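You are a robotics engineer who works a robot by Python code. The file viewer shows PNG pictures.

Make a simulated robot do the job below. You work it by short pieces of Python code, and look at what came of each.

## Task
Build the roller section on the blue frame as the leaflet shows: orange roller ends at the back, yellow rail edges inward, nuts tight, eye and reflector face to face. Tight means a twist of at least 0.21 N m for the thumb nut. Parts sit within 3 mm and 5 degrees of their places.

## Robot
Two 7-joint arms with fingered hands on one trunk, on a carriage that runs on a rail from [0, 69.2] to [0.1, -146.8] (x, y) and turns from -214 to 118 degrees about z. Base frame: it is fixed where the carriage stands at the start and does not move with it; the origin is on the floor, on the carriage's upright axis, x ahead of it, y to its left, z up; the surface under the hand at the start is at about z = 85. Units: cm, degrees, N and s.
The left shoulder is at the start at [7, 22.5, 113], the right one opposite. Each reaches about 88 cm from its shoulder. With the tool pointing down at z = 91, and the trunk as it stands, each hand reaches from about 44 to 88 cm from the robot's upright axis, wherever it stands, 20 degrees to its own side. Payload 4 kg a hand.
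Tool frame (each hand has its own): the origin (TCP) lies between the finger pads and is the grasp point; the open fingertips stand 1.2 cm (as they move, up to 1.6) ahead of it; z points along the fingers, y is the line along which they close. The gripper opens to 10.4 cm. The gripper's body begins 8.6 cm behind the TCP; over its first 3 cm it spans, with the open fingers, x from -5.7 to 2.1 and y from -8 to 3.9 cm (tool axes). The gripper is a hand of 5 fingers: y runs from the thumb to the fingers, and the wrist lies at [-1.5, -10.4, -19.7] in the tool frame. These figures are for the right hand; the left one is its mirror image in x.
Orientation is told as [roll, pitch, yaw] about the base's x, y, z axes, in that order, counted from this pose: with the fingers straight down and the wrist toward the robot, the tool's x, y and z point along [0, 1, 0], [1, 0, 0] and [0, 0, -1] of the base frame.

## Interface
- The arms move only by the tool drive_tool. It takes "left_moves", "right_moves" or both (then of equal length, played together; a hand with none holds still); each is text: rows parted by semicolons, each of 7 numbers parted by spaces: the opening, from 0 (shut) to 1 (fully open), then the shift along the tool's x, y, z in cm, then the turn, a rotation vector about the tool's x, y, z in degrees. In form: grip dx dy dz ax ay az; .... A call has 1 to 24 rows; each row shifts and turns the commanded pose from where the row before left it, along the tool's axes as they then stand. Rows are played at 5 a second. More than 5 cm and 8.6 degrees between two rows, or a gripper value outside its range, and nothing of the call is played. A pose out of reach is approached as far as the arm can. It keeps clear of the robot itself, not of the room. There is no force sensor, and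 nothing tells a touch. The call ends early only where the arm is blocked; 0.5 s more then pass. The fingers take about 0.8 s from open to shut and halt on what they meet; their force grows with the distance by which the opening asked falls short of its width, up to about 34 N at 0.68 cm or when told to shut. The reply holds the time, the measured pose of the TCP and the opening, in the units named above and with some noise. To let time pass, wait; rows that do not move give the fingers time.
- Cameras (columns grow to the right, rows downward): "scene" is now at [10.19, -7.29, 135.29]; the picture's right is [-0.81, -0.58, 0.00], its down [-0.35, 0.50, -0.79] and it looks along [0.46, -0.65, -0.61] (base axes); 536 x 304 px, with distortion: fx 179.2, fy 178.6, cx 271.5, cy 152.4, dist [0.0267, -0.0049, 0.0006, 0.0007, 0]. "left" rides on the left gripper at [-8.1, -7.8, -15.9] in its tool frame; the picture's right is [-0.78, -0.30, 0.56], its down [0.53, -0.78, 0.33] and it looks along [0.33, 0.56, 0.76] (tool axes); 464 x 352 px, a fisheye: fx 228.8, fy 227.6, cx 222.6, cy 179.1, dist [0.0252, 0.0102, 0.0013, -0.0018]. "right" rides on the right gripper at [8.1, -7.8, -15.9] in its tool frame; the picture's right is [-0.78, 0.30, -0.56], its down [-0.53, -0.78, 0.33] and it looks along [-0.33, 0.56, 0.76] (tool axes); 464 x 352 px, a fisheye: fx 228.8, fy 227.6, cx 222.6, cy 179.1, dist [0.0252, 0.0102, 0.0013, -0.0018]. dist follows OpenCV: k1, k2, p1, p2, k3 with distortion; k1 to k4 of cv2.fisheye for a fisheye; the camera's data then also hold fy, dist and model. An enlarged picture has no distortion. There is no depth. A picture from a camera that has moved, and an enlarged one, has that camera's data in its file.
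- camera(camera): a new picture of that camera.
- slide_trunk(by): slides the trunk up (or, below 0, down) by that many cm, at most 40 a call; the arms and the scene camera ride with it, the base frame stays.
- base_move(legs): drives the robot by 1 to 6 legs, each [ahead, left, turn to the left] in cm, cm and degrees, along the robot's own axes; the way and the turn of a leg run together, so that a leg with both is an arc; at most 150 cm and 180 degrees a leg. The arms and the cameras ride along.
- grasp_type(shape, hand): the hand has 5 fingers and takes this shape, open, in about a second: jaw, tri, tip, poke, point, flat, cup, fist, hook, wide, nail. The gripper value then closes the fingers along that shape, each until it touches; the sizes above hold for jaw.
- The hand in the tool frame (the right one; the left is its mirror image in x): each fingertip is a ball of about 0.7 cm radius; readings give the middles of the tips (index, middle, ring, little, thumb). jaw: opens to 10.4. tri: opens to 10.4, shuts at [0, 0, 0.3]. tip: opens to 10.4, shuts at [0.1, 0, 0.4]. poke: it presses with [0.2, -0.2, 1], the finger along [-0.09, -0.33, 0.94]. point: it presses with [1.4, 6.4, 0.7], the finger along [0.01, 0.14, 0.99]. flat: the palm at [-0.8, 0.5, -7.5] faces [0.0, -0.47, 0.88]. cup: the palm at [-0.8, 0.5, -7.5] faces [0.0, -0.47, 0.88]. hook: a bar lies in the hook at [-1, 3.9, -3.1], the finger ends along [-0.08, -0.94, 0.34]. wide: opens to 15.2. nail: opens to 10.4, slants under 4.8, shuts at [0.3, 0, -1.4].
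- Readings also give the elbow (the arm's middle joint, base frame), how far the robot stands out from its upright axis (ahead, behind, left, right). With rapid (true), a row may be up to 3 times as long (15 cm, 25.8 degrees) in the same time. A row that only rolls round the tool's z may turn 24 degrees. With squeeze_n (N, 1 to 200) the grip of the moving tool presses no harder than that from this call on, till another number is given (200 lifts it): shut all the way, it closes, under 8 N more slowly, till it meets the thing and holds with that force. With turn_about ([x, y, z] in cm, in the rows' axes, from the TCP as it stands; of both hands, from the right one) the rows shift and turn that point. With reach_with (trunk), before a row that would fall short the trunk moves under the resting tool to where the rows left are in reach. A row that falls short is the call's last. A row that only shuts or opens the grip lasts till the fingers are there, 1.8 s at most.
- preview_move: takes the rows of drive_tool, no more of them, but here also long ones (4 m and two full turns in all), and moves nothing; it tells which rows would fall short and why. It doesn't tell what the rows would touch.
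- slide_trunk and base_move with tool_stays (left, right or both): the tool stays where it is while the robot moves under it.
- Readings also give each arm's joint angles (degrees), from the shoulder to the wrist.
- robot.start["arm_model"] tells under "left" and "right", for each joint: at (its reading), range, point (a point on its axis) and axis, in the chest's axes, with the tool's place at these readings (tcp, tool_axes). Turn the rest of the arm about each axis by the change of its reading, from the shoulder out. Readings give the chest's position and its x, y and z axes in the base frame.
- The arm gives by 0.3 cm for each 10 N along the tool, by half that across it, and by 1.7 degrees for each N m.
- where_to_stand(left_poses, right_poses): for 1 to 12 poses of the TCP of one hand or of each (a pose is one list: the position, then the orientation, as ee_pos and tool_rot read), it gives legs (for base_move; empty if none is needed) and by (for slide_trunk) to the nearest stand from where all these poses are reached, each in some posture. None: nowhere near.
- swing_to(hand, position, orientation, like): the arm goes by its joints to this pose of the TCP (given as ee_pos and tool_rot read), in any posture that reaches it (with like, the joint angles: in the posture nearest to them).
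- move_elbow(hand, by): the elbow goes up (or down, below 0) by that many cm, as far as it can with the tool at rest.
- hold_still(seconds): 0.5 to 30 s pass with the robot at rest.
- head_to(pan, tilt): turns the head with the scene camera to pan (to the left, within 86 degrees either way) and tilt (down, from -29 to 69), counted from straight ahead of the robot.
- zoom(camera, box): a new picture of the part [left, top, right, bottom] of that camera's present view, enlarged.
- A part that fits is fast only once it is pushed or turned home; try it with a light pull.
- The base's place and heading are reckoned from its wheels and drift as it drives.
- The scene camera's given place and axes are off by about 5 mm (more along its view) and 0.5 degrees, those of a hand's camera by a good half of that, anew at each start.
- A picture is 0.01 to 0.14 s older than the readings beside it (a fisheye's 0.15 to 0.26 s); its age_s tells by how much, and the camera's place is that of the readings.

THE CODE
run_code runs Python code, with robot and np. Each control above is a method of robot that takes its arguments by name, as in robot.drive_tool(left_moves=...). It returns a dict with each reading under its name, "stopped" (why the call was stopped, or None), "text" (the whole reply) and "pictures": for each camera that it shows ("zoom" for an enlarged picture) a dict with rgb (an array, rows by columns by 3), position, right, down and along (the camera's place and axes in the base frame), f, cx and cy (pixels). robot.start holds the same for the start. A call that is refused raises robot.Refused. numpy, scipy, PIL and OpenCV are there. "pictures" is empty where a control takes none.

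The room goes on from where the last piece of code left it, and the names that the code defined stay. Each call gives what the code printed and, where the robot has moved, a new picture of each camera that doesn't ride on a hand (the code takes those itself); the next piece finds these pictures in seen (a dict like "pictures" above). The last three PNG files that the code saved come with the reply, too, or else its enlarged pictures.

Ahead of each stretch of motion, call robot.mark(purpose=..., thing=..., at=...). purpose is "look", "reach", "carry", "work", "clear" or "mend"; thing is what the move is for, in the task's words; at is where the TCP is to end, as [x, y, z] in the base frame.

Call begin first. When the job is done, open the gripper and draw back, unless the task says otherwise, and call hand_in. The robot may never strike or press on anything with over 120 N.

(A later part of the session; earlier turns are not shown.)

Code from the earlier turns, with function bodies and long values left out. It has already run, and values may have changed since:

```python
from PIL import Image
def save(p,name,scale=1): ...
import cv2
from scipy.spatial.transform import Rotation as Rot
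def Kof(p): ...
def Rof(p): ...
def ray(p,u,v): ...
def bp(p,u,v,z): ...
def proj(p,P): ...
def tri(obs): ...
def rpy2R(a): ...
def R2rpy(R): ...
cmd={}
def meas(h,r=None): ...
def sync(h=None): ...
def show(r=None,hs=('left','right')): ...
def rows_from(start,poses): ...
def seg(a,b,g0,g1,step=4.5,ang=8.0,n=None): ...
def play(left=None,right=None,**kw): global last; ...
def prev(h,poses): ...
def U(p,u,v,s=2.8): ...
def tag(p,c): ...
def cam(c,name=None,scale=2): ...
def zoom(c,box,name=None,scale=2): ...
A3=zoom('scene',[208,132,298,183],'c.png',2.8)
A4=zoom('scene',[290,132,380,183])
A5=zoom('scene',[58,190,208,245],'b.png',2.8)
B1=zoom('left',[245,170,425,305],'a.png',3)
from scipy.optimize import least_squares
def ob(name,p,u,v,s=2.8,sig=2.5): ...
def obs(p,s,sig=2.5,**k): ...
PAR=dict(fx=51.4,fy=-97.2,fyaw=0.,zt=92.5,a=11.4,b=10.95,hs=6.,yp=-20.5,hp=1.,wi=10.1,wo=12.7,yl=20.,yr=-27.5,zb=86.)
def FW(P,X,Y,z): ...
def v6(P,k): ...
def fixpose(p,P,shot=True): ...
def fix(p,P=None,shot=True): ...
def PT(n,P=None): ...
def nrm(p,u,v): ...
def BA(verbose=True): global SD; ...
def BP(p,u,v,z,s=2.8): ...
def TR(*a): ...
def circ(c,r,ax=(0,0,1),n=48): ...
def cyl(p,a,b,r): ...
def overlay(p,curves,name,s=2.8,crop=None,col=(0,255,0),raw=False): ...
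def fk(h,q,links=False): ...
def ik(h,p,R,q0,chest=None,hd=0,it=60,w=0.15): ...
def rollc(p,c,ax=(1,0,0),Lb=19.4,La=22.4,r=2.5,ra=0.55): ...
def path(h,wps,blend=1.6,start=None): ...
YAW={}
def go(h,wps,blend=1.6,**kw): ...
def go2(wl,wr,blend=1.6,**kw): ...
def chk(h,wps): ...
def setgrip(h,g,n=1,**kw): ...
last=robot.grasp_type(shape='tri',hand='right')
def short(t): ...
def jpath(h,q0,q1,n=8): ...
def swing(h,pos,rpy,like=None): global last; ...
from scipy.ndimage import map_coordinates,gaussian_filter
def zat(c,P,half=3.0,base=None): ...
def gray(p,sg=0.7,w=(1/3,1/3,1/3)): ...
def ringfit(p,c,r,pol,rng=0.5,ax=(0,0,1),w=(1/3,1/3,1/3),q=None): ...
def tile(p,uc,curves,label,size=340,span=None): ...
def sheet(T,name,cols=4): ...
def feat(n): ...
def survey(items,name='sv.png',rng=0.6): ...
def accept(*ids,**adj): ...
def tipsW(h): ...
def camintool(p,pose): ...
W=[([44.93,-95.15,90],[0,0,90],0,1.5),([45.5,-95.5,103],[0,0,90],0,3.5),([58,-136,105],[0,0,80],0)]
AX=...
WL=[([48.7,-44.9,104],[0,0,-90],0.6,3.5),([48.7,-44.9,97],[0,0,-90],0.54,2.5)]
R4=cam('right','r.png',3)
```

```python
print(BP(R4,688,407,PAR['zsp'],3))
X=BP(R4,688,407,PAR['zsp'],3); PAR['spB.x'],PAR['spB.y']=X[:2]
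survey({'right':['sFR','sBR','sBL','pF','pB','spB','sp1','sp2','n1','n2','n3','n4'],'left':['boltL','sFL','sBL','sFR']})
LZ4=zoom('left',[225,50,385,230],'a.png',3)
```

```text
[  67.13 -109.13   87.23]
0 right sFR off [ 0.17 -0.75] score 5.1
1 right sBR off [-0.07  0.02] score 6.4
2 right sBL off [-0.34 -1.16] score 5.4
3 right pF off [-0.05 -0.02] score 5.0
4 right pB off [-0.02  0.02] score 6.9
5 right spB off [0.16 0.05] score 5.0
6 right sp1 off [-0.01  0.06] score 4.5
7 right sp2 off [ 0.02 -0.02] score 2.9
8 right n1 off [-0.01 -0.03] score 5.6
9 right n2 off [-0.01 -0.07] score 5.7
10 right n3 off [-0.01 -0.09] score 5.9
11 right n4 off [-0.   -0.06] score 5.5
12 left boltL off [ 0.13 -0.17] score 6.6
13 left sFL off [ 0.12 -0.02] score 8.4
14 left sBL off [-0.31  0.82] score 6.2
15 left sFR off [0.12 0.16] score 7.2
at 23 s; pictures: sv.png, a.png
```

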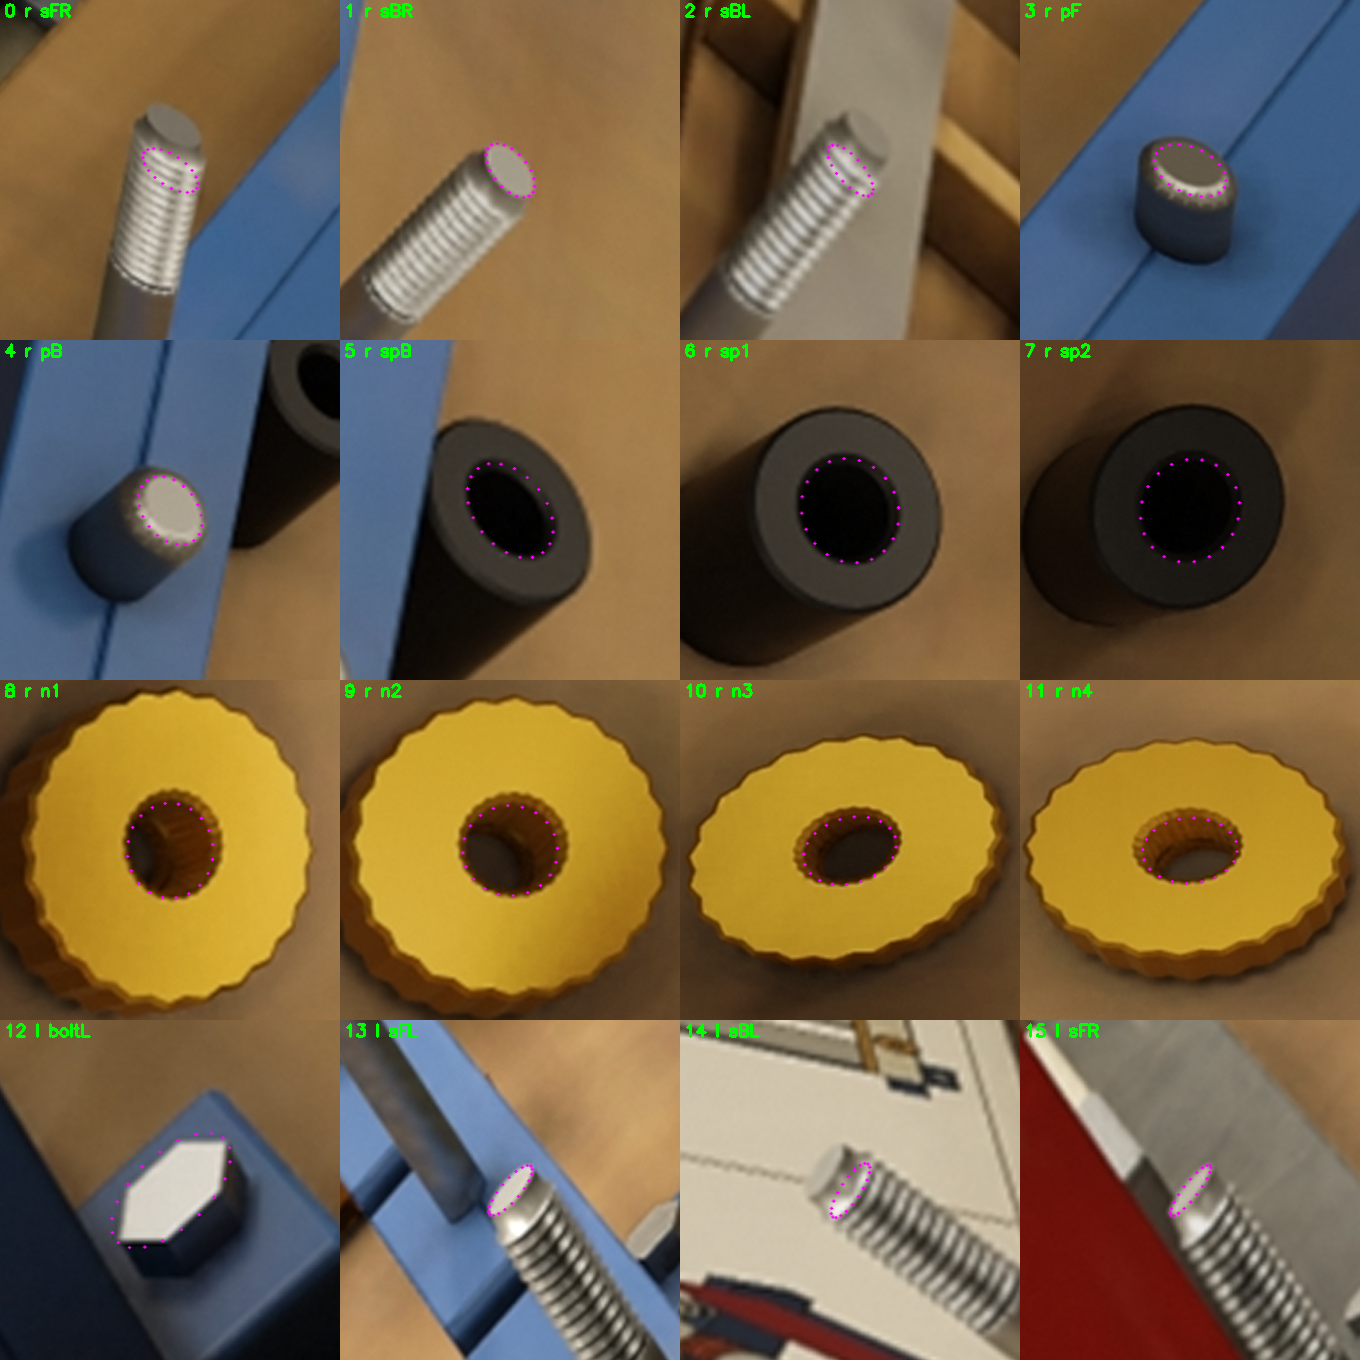

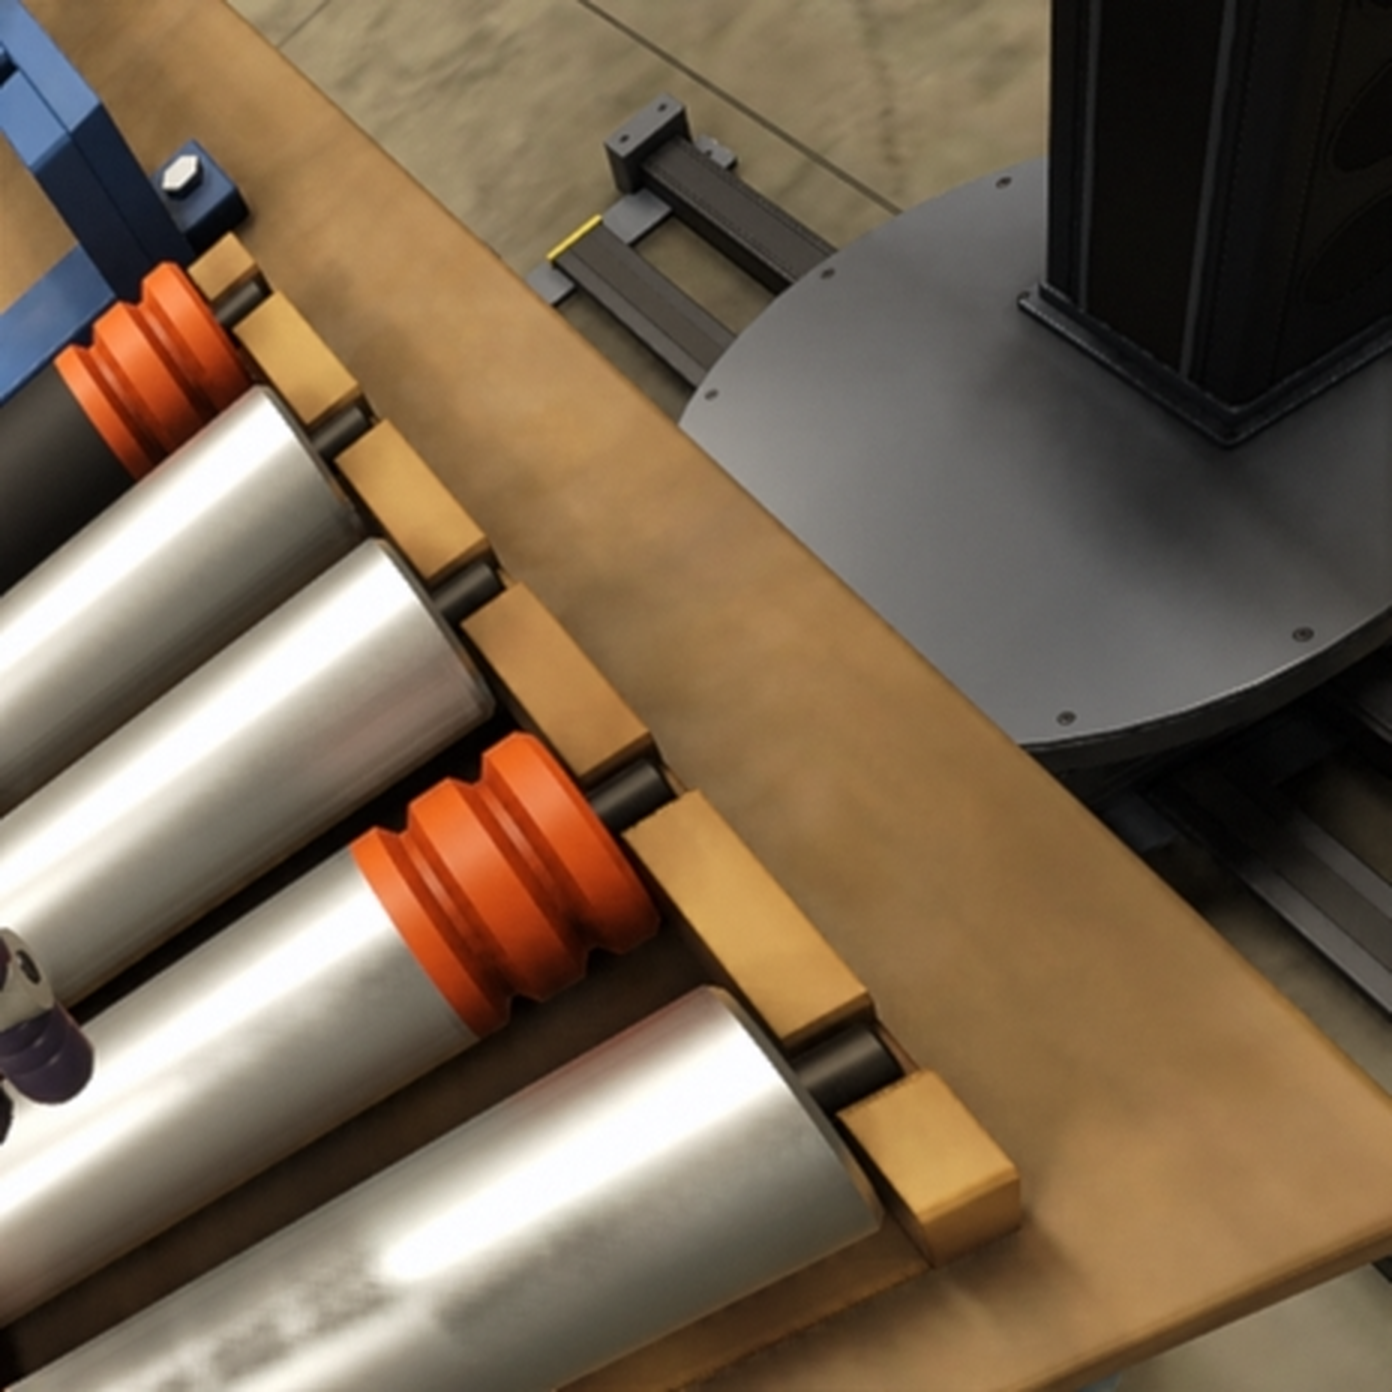

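```python
accept((0,4,-43),1,(2,16,-35),(3,0,-3),4,5,(6,-2,-2),(7,-2,-4),(8,4,-6),(9,4,-5),(10,-2,-4),(11,-2,-4),(12,3,0),13,(14,-22,-19),15)
obs(LZ4,3,cFLo=(100,101),cFLi=(33,172),rkFR=(232,232))
BA()
AX=np.array([TR((A5,*a,2.8),(B1,*b,3))[0] for a,b in zip([(152,534),(415,532),(675,531),(935,529),(1193,527)],[(160,816),(333,738),(535,650),(756,551),(1015,441)])]); print(AX)
RY=np.polyval(np.polyfit(range(5),AX[:,1],1),range(5))+0.03; RZ=AX[:,2].mean(); RX=AX[:,0].mean()+11.15
def rollc(p,c,ax=(1,0,0),Lb=19.2,La=22.3,r=2.4,ra=0.53):
    c=np.array(c,float);ax=np.array(ax,float)
    return cyl(p,c-ax*Lb/2,c+ax*Lb/2,r)+cyl(p,c-ax*La/2,c+ax*La/2,ra)[:2]
overlay(LZ4,sum([rollc(LZ4,[RX,y,RZ],(1,0.0025,0)) for y in RY],[]),'a.png',3); print(RX,RY,RZ)
```

```text
rms cm 0.035 chi 0.51
  big cFLi left 1 [ 0.12 -0.11] [ 2.96 -2.74]
scene [ 0.02 -0.18  0.69 -0.85  0.18 -0.25] +- [0.09 0.17 0.15 0.07 0.09 0.07]
left [-0.1   0.15  0.11  0.04  0.15 -0.02] +- [0.13 0.11 0.16 0.09 0.1  0.09]
right [-0.12  0.18 -0.41  0.38  0.21 -0.04] +- [0.13 0.1  0.16 0.09 0.09 0.09]
{'fx': (51.04, 0.06), 'fy': (-97.24, 0.07), 'fyaw': (0.16, 0.08), 'zt': (92.27, 0.2), 'a': (11.39, 0.02), 'b': (10.79, 0.02), 'hs': (6.12, 0.03), 'yp': (-20.37, 0.03), 'hp': (1.14, 0.03), 'wi': (10.11, 0.02), 'wo': (12.66, 0.02), 'yl': (19.82, 0.04), 'yr': (-27.05, 0.04), 'zb': (86.11, 0.21), 'zsp': (87.32, 0.21), 'zbo': (86.54, 0.21), 'zk': (87.15, 0.22), 'zr1': (87.84, 0.24), 'znut': (86.36, 0.21), 'zr2': (86.05, 0.24)}
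[[ 37.73 -45.15  88.42]
 [ 37.81 -51.68  88.32]
 [ 37.77 -58.43  88.47]
 [ 37.84 -64.96  88.36]
 [ 37.81 -71.55  88.41]]
48.943488455482836 [-45.11 -51.72 -58.32 -64.93 -71.54] 88.39478794539707
at 23 s; pictures: a.png
```

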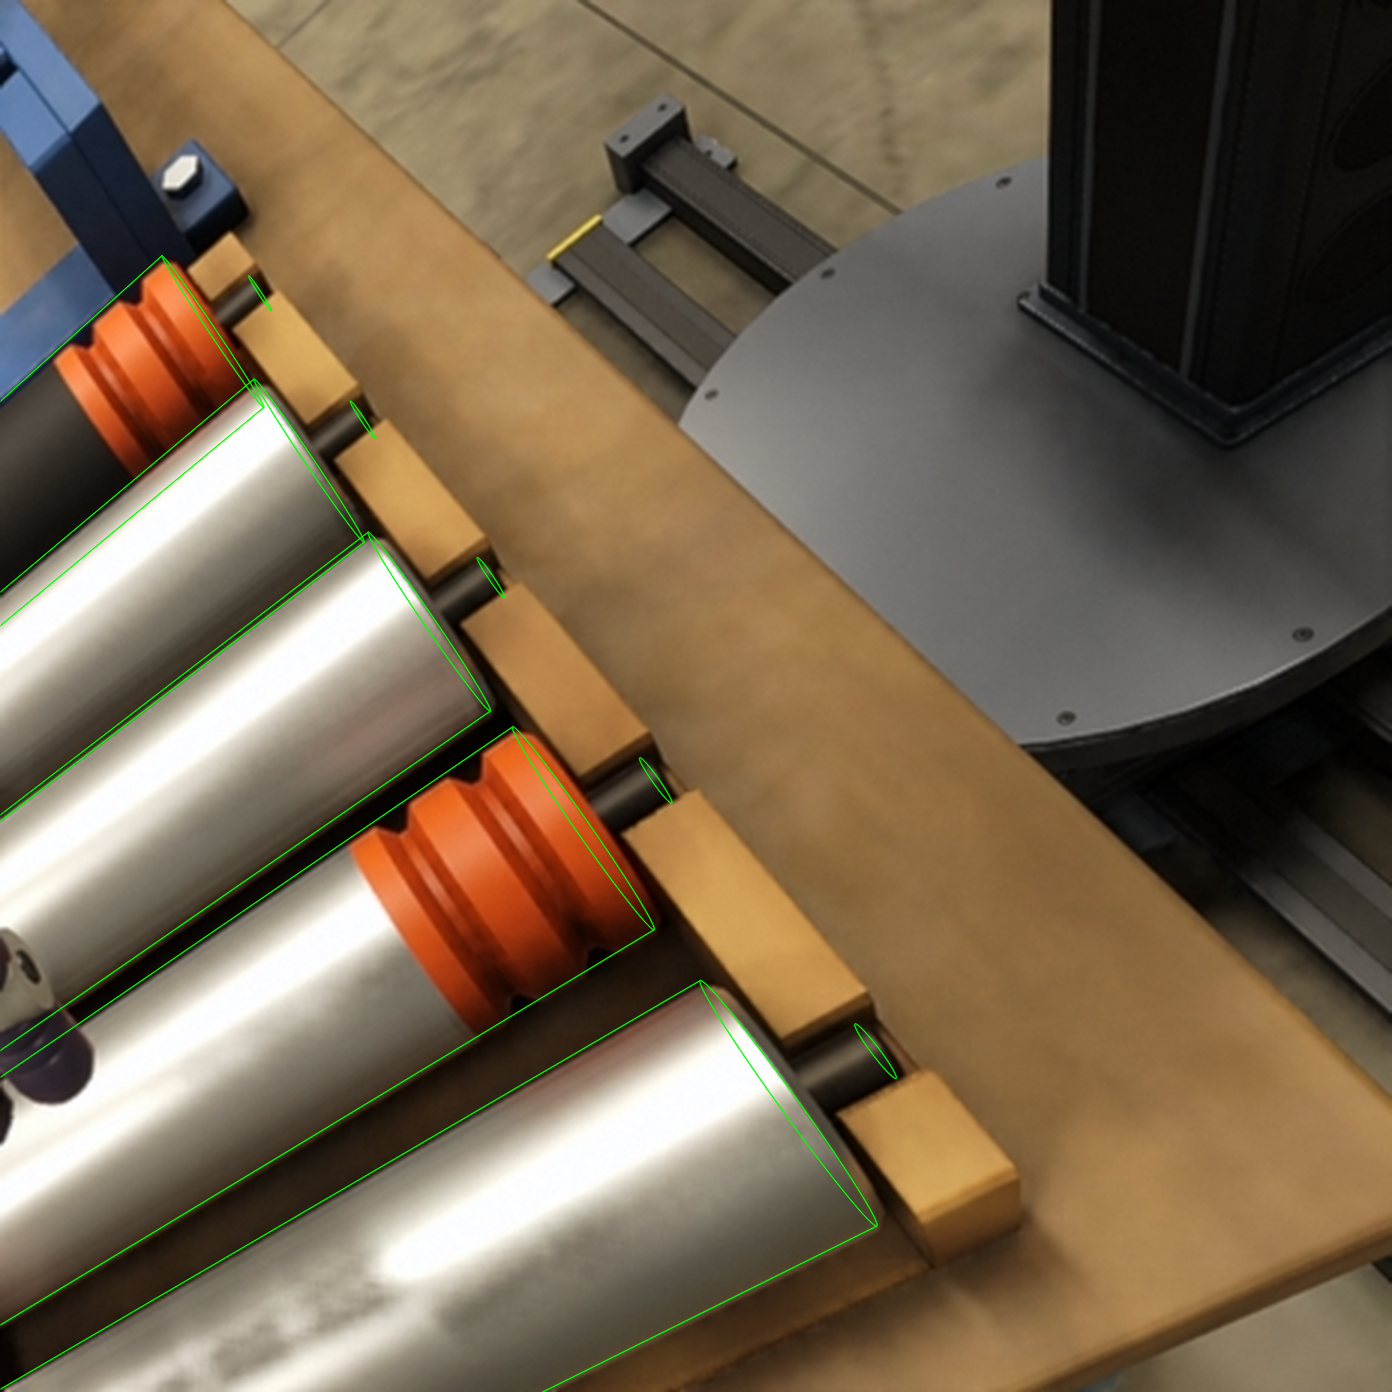

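```python
robot.mark(purpose='reach',thing='leftmost steel roller',at=[48.6,-44.95,88.45])
go('left',[([48.6,-44.92,92],[0,0,-89.85],0.54,3),([48.6,-44.92,88.45],None,0.54,1.8)]); show(hs=['left']); print(last['left_fingertips'])
if not last['stopped']:
    setgrip('left',0,squeeze_n=200); show(); print(last['left_fingertips'])
p=cam('left'); overlay(p,sum([rollc(p,[RX,y,RZ],(1,0.0025,0)) for y in RY[:2]],[]),'a.png',3)
```

```text
left [48.68, -44.82, 89.03] [0.5, -1.3, -89.6] gap 5.44 J [59.0, 69.0, -65.0, 58.0, 120.0, -89.0, -105.0] elb [20.0, -42.0, 114.0]
t 24.7 base [0.0, -96.26, -0.3] chest [0.0, -95.83, 120.73]
[[-0.53, 3.48, 0.43], [1.08, 3.02, 0.28], [2.73, 3.59, 0.01], [4.33, 3.69, -1.17], [-0.02, -3.6, 0.25]]
left [48.66, -44.88, 89.12] [0.5, -1.2, -89.9] gap 3.74 J [58.0, 69.0, -65.0, 58.0, 120.0, -89.0, -106.0] elb [20.0, -42.0, 114.0]
right [57.79, -136.24, 105.31] [0.0, 0.2, 80.2] gap 1.12 J [70.0, 53.0, -43.0, 63.0, 101.0, -100.0, -70.0] elb [28.0, -145.0, 114.0]
t 26.4 base [0.0, -96.26, -0.3] chest [-0.02, -95.83, 120.72]
[[-0.43, 3.01, 0.32], [1.09, 2.97, 0.41], [2.74, 3.04, 0.04], [4.29, 2.72, -1.23], [0.04, -2.61, 0.35]]
at 26 s; pictures: scene, a.png
```

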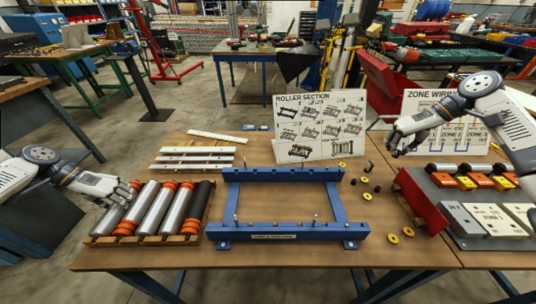

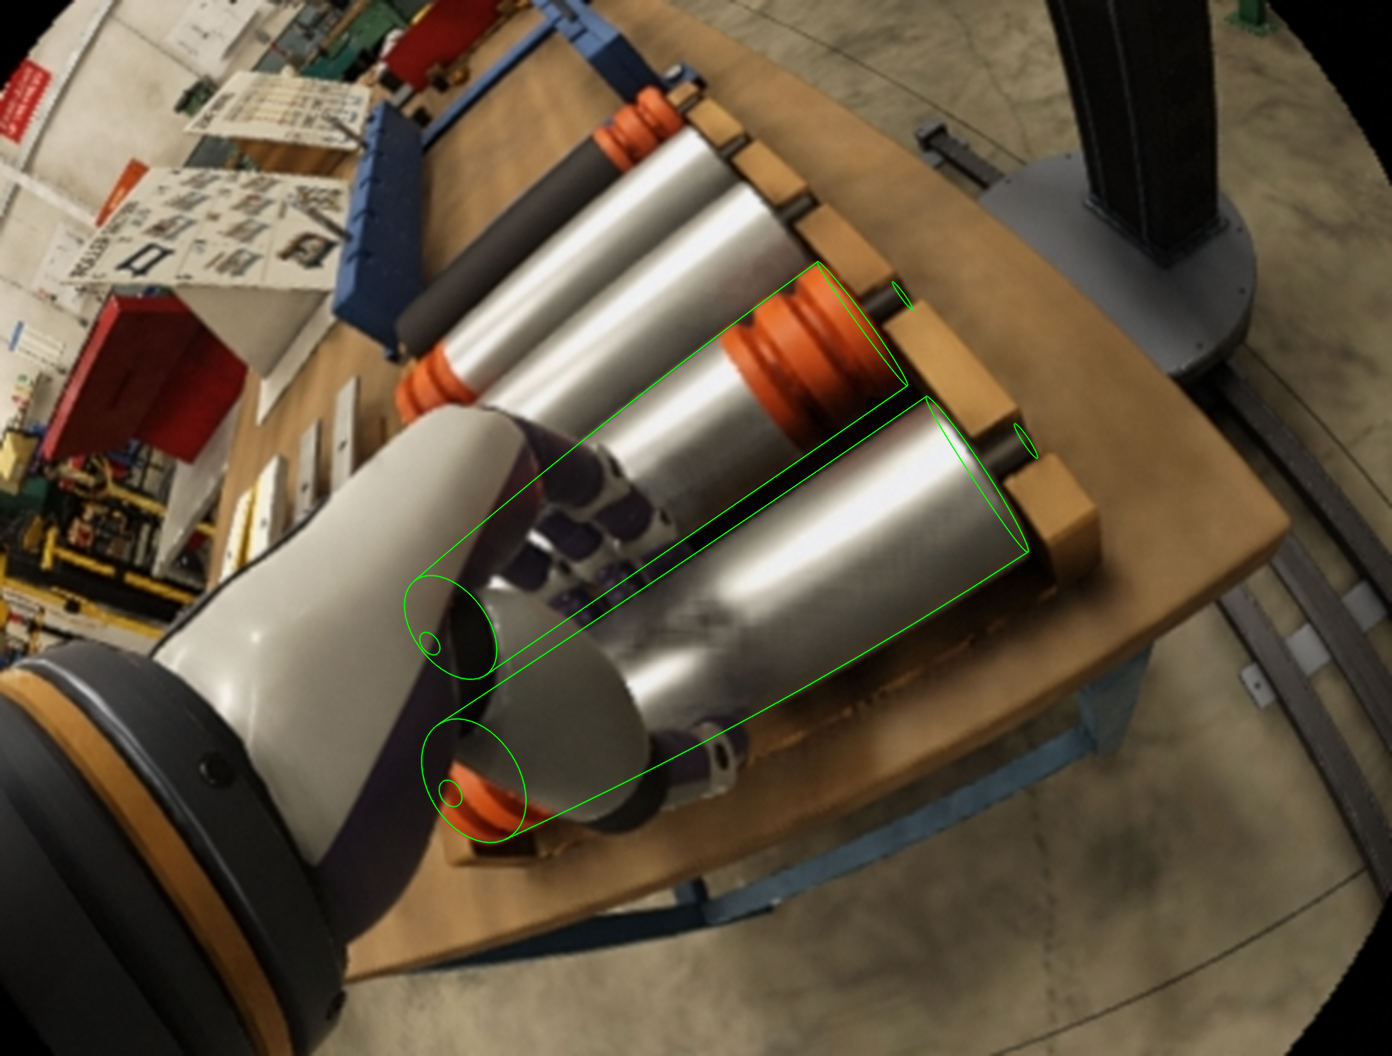

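```python
def BPx(p,u,v,x,s=2.8):
    q=fix(p); w=ray(q,(u+0.5)/s-0.5,(v+0.5)/s-0.5); return q['position']+w*(x-q['position'][0])/w[0]
print('slot floor',BPx(A3,1100,457,PAR['fx']+PAR['wi']),'stop slot floor',BPx(A4,899,509,PAR['fx']+PAR['wi']))
SY=[FW(PAR,0,k*7.19,0)[1] for k in(2,1,0,-1,-2)]; print(SY)
robot.mark(purpose='carry',thing='steel roller to the fifth slot',at=[50.7,SY[4]+0.2,96])
go('left',[([48.6,-44.92,92],None,0,1.2)]); show(hs=['left']); print(last['left_fingertips'])
p=cam('left'); save(p,'a.png',2)
```

```text
slot floor [ 61.15 -97.19  90.95] stop slot floor [  61.15 -122.34   89.45]
[np.float64(-82.85870108788026), np.float64(-90.04867338673822), np.float64(-97.23864568559618), np.float64(-104.42861798445415), np.float64(-111.6185902833121)]
left [48.79, -44.69, 91.94] [-0.2, -0.2, -89.9] gap 3.69 J [61.0, 70.0, -64.0, 61.0, 119.0, -92.0, -102.0] elb [19.0, -42.0, 115.0]
t 27.8 base [0.0, -96.26, -0.3] chest [0.07, -95.72, 120.71]
[[-0.43, 3.01, 0.32], [1.09, 2.97, 0.41], [2.77, 2.73, -0.03], [4.29, 2.72, -1.23], [-0.22, -2.53, 0.24]]
at 28 s; pictures: scene, a.png
```

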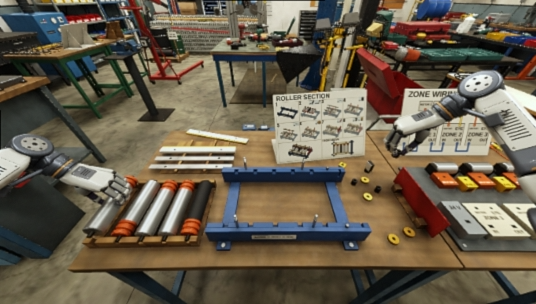

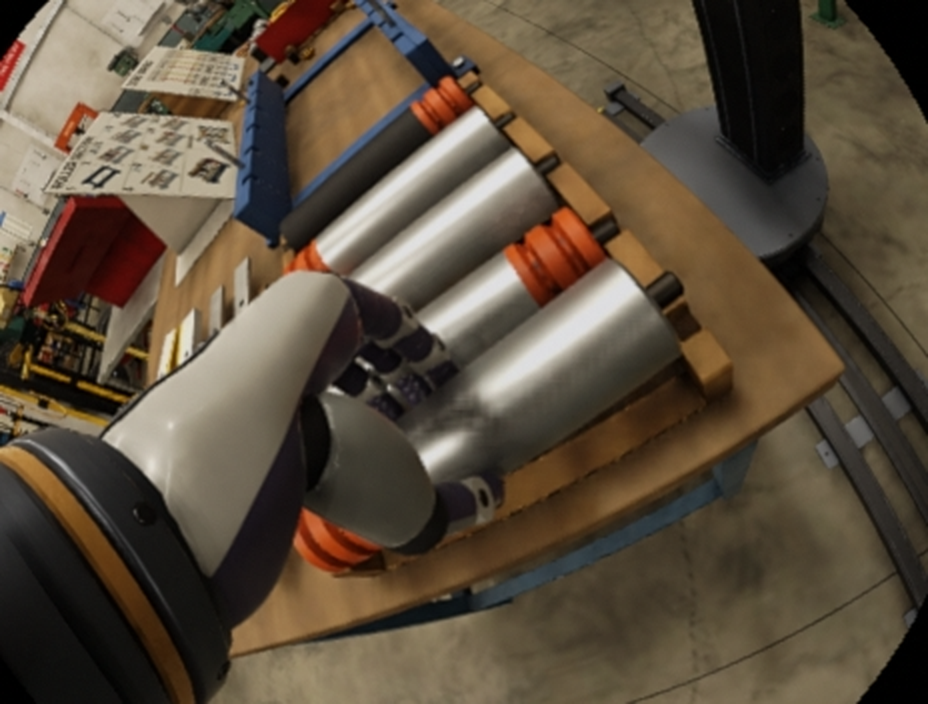

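```python
W=[([48.8,-46,104],None,0,3.5),([50.7,SY[4]+0.2,104],[0,0,-89.85],0),([50.7,SY[4]+0.2,96],None,0,2.5)]
print(short(chk('left',W)))
go('left',W); show()
```

```text
every row is in reach
left [50.71, -111.3, 96.1] [-0.2, -0.1, -89.9] gap 3.68 J [76.0, 7.0, -80.0, 80.0, 88.0, -60.0, -21.0] elb [40.0, -71.0, 113.0]
right [58.14, -136.18, 105.22] [0.1, 0.2, 80.0] gap 1.08 J [70.0, 54.0, -45.0, 63.0, 102.0, -100.0, -70.0] elb [27.0, -145.0, 115.0]
t 33.6 base [0.0, -96.26, -0.3] chest [0.14, -95.75, 121.16]
at 34 s; pictures: scene
```

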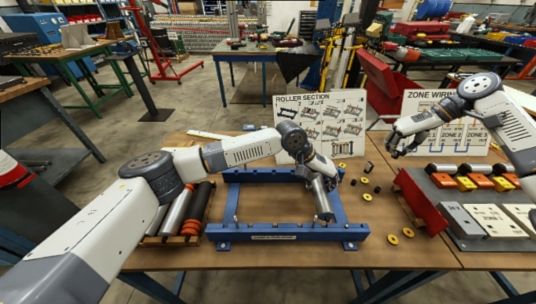

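```python
def zpts(c,Ps,pad=2.5,base=None):
    b=base or cam(c); q=fix(b); Ps=np.array(Ps,float); uv=proj(q,Ps); r=pad/np.linalg.norm(Ps-q['position'],axis=1)*b['f']
    H,Wd=b['rgb'].shape[:2]; lo=(uv-r[:,None]).min(0); hi=(uv+r[:,None]).max(0)
    return zoom(c,[max(0,lo[0]),max(0,lo[1]),min(Wd,hi[0]),min(H,hi[1])])
def rollviews(c,ax=(1,0,0),cams=('left','right','scene')):
    global V
    c=np.array(c,float); ax=np.array(ax,float); V={}
    for k,n in zip(cams,('a.png','b.png','c.png')):
        V[k]=zpts(k,[c-ax*11.5,c+ax*11.5,c-ax*11.5-[0,0,3.5],c+ax*11.5-[0,0,3.5]],3)
        overlay(V[k],rollc(V[k],c,ax),n,2.4)
rollviews([51.04,SY[4],95.3])
```

```text
at 34 s; pictures: a.png, b.png, c.png
```

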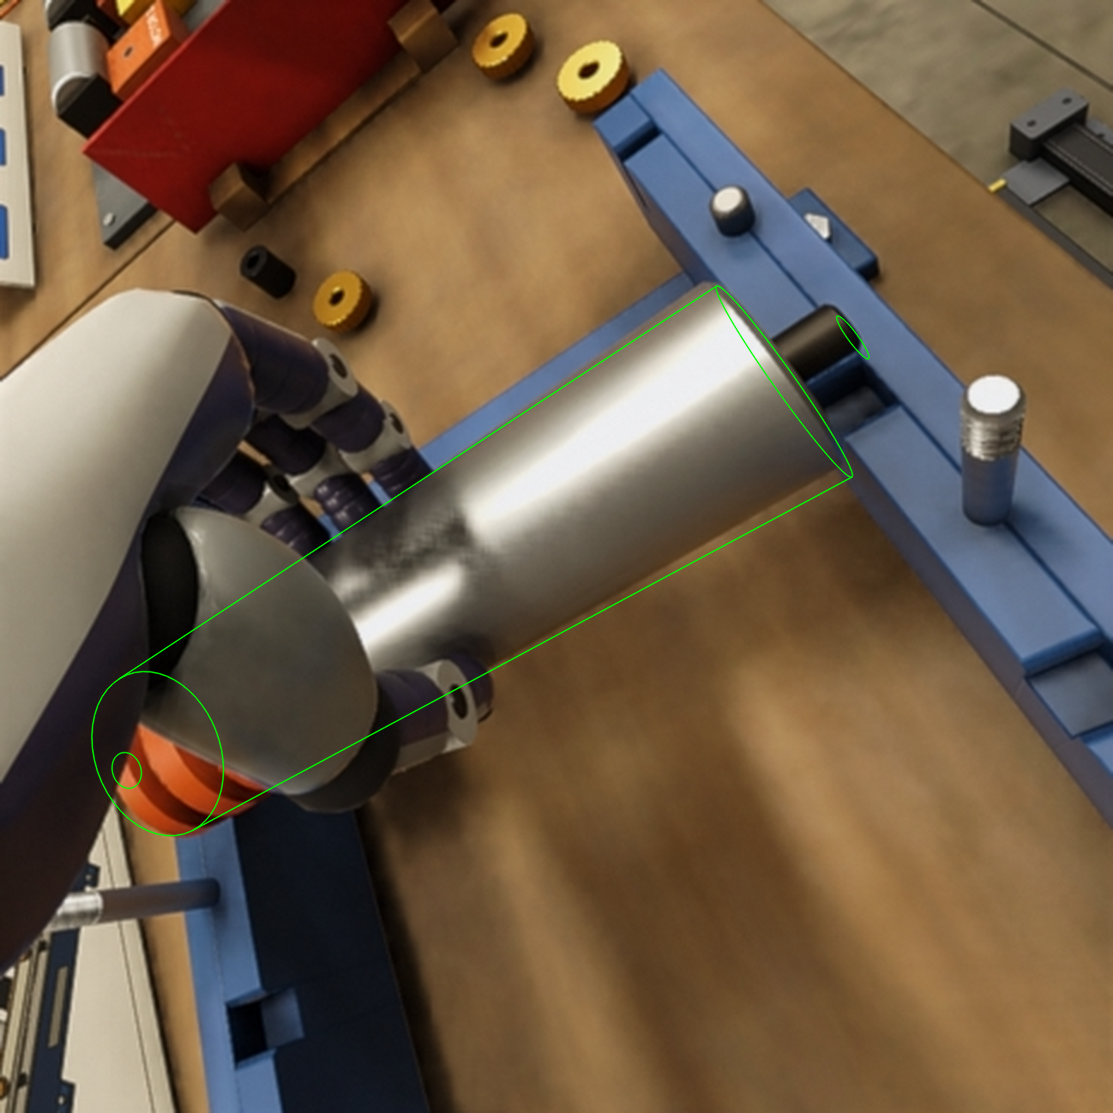

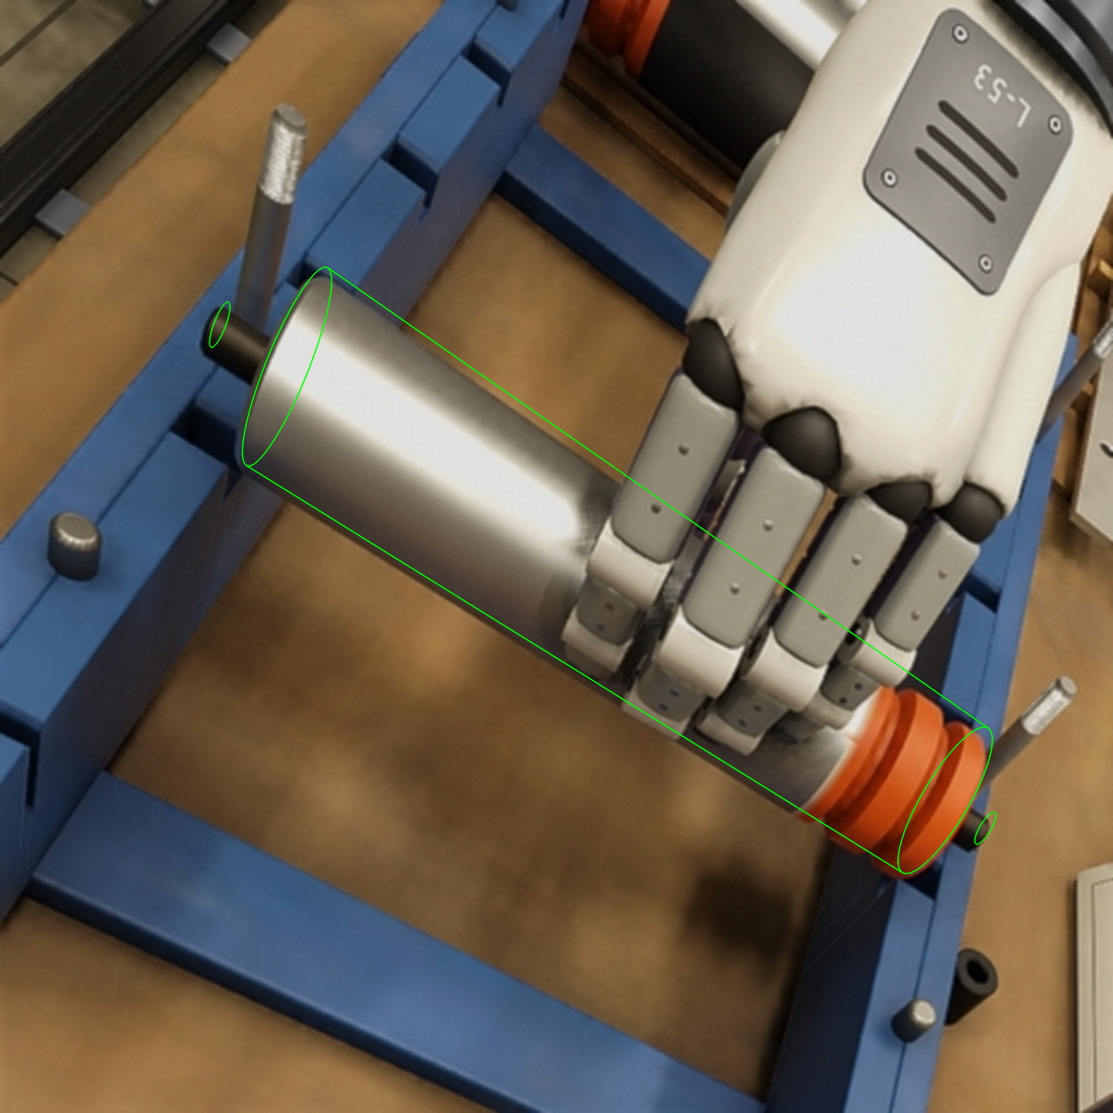

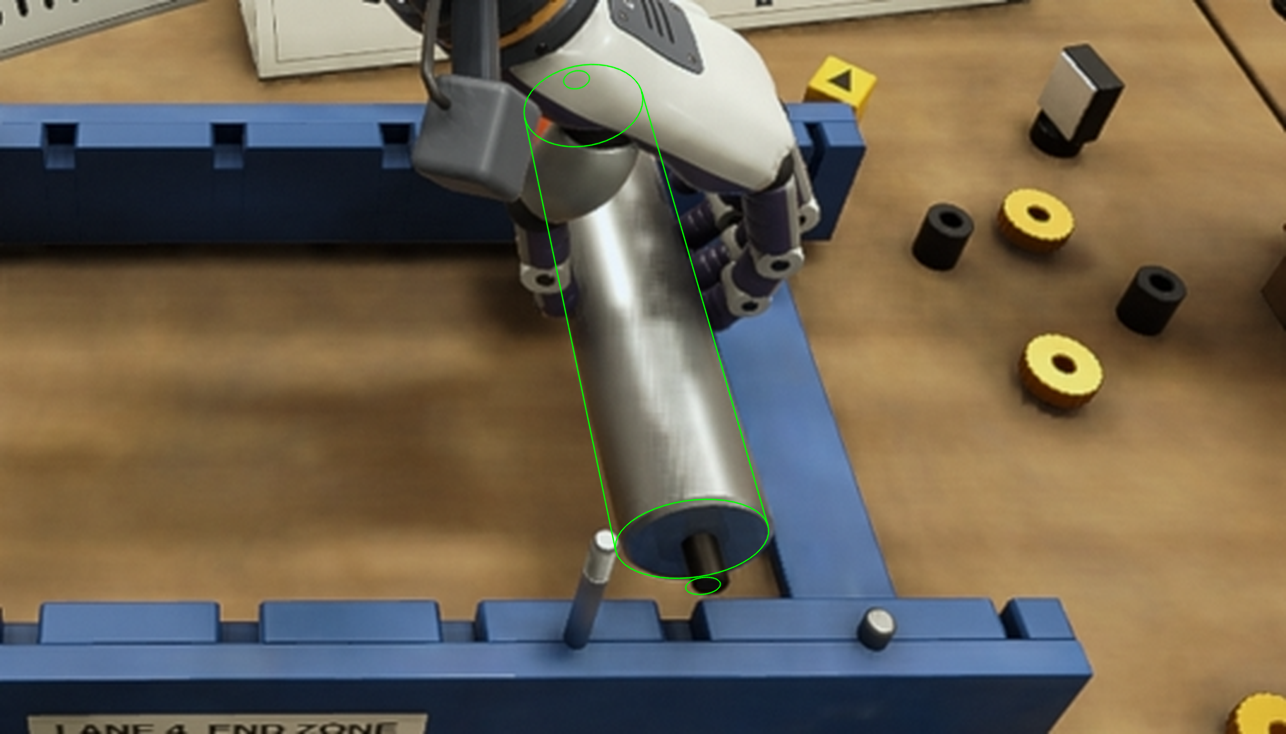

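```python
def edgefind(p,q,X,Xn,rng,rgb=None):
    """X: points on a model edge, Xn: points a little outside; returns the strongest colour edge along the normal"""
    im=rgb if rgb is not None else np.stack([gaussian_filter(p['rgb'][...,k].astype(float),0.8) for k in range(3)],-1)
    a=proj(q,X); t=np.gradient(a,axis=0); n=np.c_[t[:,1],-t[:,0]]; n/=np.linalg.norm(n,axis=1)[:,None]
    s=np.arange(-rng,rng+.01,0.25); A=a[:,None]+s[None,:,None]*n[:,None]
    f=lambda Y: np.stack([map_coordinates(im[...,k],[Y[...,1],Y[...,0]],order=1,mode='nearest') for k in range(3)],-1)
    g=np.linalg.norm(f(A+n[:,None]*0.8)-f(A-n[:,None]*0.8),axis=-1); i=g.argmax(1); H,Wd=im.shape[:2]
    out=A[np.arange(len(a)),i]; ok=(i>0)&(i<len(s)-1)&(g.max(1)>6)&(out[:,0]>1)&(out[:,1]>1)&(out[:,0]<Wd-2)&(out[:,1]<H-2)
    return out[ok]
def rollfit(c,ends,s=2.4,sil=(),auto=('left','right'),La=22.3,r=2.38,draw=True):
    """ends: (camera, -1 front/+1 back, u, v)"""
    Q={k:fix(p) for k,p in V.items()}; x0=np.r_[c,0,0.]
    E=[(Q[k]['position'],ray(Q[k],(u+.5)/s-.5,(v+.5)/s-.5),e) for k,e,u,v in ends]
    S0=[(Q[k]['position'],ray(Q[k],(u+.5)/s-.5,(v+.5)/s-.5)) for k,u,v in sil]
    def un(x): a=np.array([1,x[3],x[4]]); return x[:3],a/np.linalg.norm(a)
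    def res(x,S):
        c_,a=un(x); R=[np.cross(c_+e*a*La/2-o,w)/0.02 for o,w,e in E]
        for o,w in S: n=np.cross(w,a); R.append([(abs((c_-o)@n)/np.linalg.norm(n)-r)/0.06])
        R.append((x[3:]-0)/0.05); return np.concatenate(R)
    x=least_squares(res,x0,args=(S0,)).x; found={}
    for rng in(6,3):
        S=list(S0); c_,a=un(x)
        for k in auto:
            L=cyl(V[k],c_-a*9.3,c_+a*5.5,r)[2:]; found[k]=[]
            for l in L:
                l=np.linspace(l[0],l[-1],24); uv=edgefind(V[k],Q[k],l,None,rng); found[k]+=list(uv)
                S+=[(Q[k]['position'],ray(Q[k],*u)) for u in uv]
        x=least_squares(res,x,args=(S,),loss='cauchy').x
    c_,a=un(x); print('centre',c_,'yaw %.2f pitch(back up) %.2f'%(np.degrees(x[3]),np.degrees(x[4])),'ends',c_-a*La/2,c_+a*La/2,'res',[round(float(np.linalg.norm(np.cross(c_+e*a*La/2-o,w))),2) for o,w,e in E])
    if draw:
        ims=[]
        for k in V:
            im=overlay(V[k],rollc(V[k],c_,a,r=r),None,1.6)
            for u in found.get(k,[]): cv2.circle(im,tuple(int(round(t)) for t in (u+.5)*1.6-.5),2,(255,0,255),-1)
            ims.append(im)
        Image.fromarray(np.hstack([i for i in ims if i.shape[0]==ims[0].shape[0]])).save('fit.png')
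    return c_,a
c,a=rollfit([51.04,SY[4],95.3],[('left',-1,846,326),('right',-1,214,333),('right',1,978,833),('scene',-1,711,585)])
```

```text
centre [  51.05 -111.73   95.08] yaw 1.02 pitch(back up) -1.02 ends [  39.91 -111.92   95.28] [  62.2  -111.53   94.88] res [0.07, 0.01, 0.03, 0.03]
at 34 s; pictures: fit.png
```

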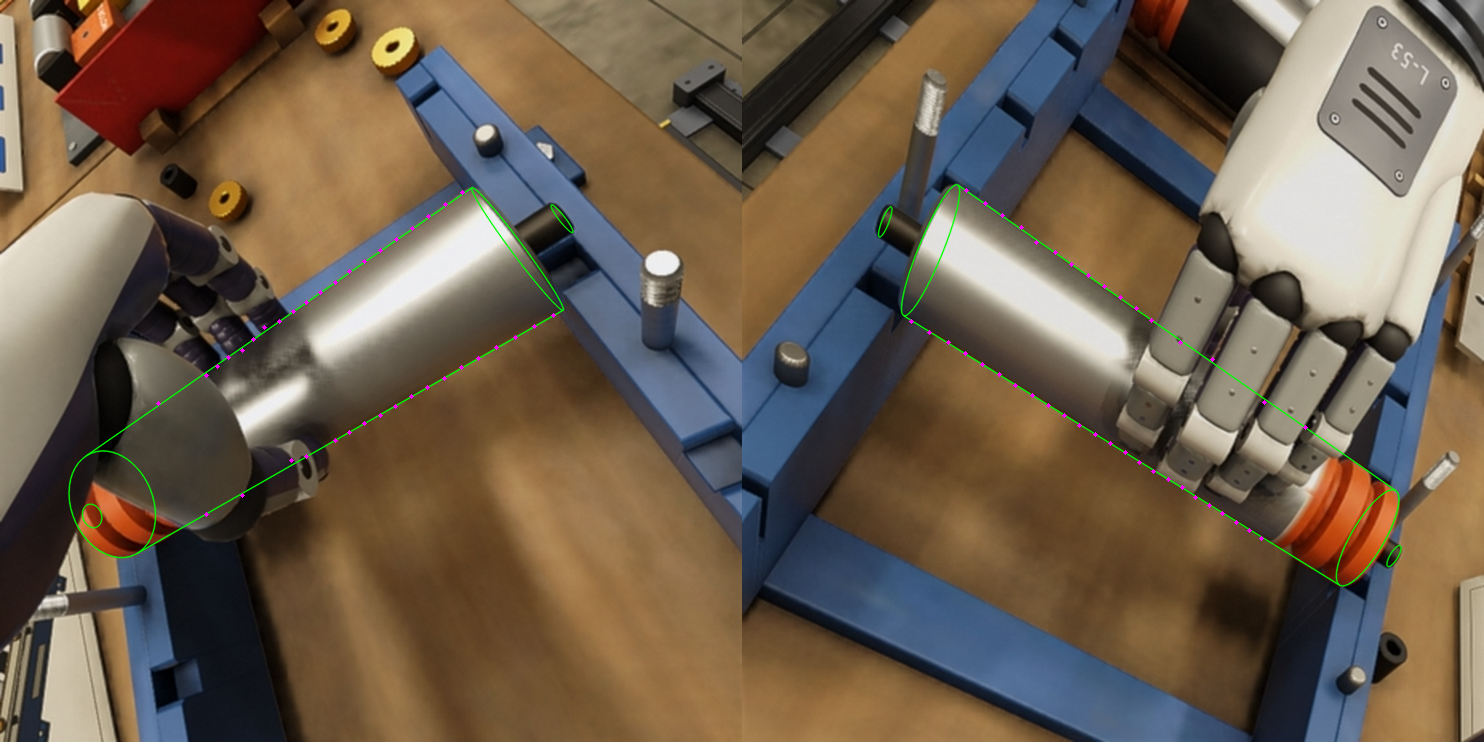

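```python
def corr(h,c,a,c1,a1):
    """hand pose that takes the held thing from (c,a) to (c1,a1)"""
    a=np.array(a,float);a1=np.array(a1,float);a/=np.linalg.norm(a);a1/=np.linalg.norm(a1)
    v=np.cross(a,a1); D=Rot.from_rotvec(v/max(1e-9,np.linalg.norm(v))*np.arccos(min(1,a@a1))).as_matrix()
    p,R=cmd[h]; r=R2rpy(D@R); r[2]+=360*np.round((YAW.get(h,0)-r[2])/360)
    return np.array(c1)+D@(p-np.array(c)),r
FX=lambda: np.array([np.cos(np.radians(PAR['fyaw'])),np.sin(np.radians(PAR['fyaw'])),0])
ZA=91.48
def seat(c,a,k):
    p,r=corr('left',c,a,FW(PAR,0,(2-k)*7.19,ZA),FX()); print(p,r)
    go('left',[(p+[0,0,1.9],r,None,1.2),(p,r,None,0.7)]); show(hs=['left']); print('lag',meas('left')[0]-p)
robot.mark(purpose='carry',thing='steel roller into the fifth slot',at=[50.7,SY[4]+0.3,92.4])
seat(c,a,4)
rollviews([51.04,SY[4],ZA],FX(),('left','right'))
```

```text
[  50.72 -111.31   92.4 ] [  1.02   0.01 -90.71]
left [50.73, -111.29, 92.55] [1.3, -0.2, -90.7] gap 3.69 J [73.0, 7.0, -82.0, 80.0, 85.0, -58.0, -24.0] elb [40.0, -71.0, 111.0]
t 35.1 base [0.0, -96.26, -0.3] chest [-0.0, -95.77, 121.05]
lag [0.01 0.02 0.15]
at 35 s; pictures: scene, a.png, b.png
```

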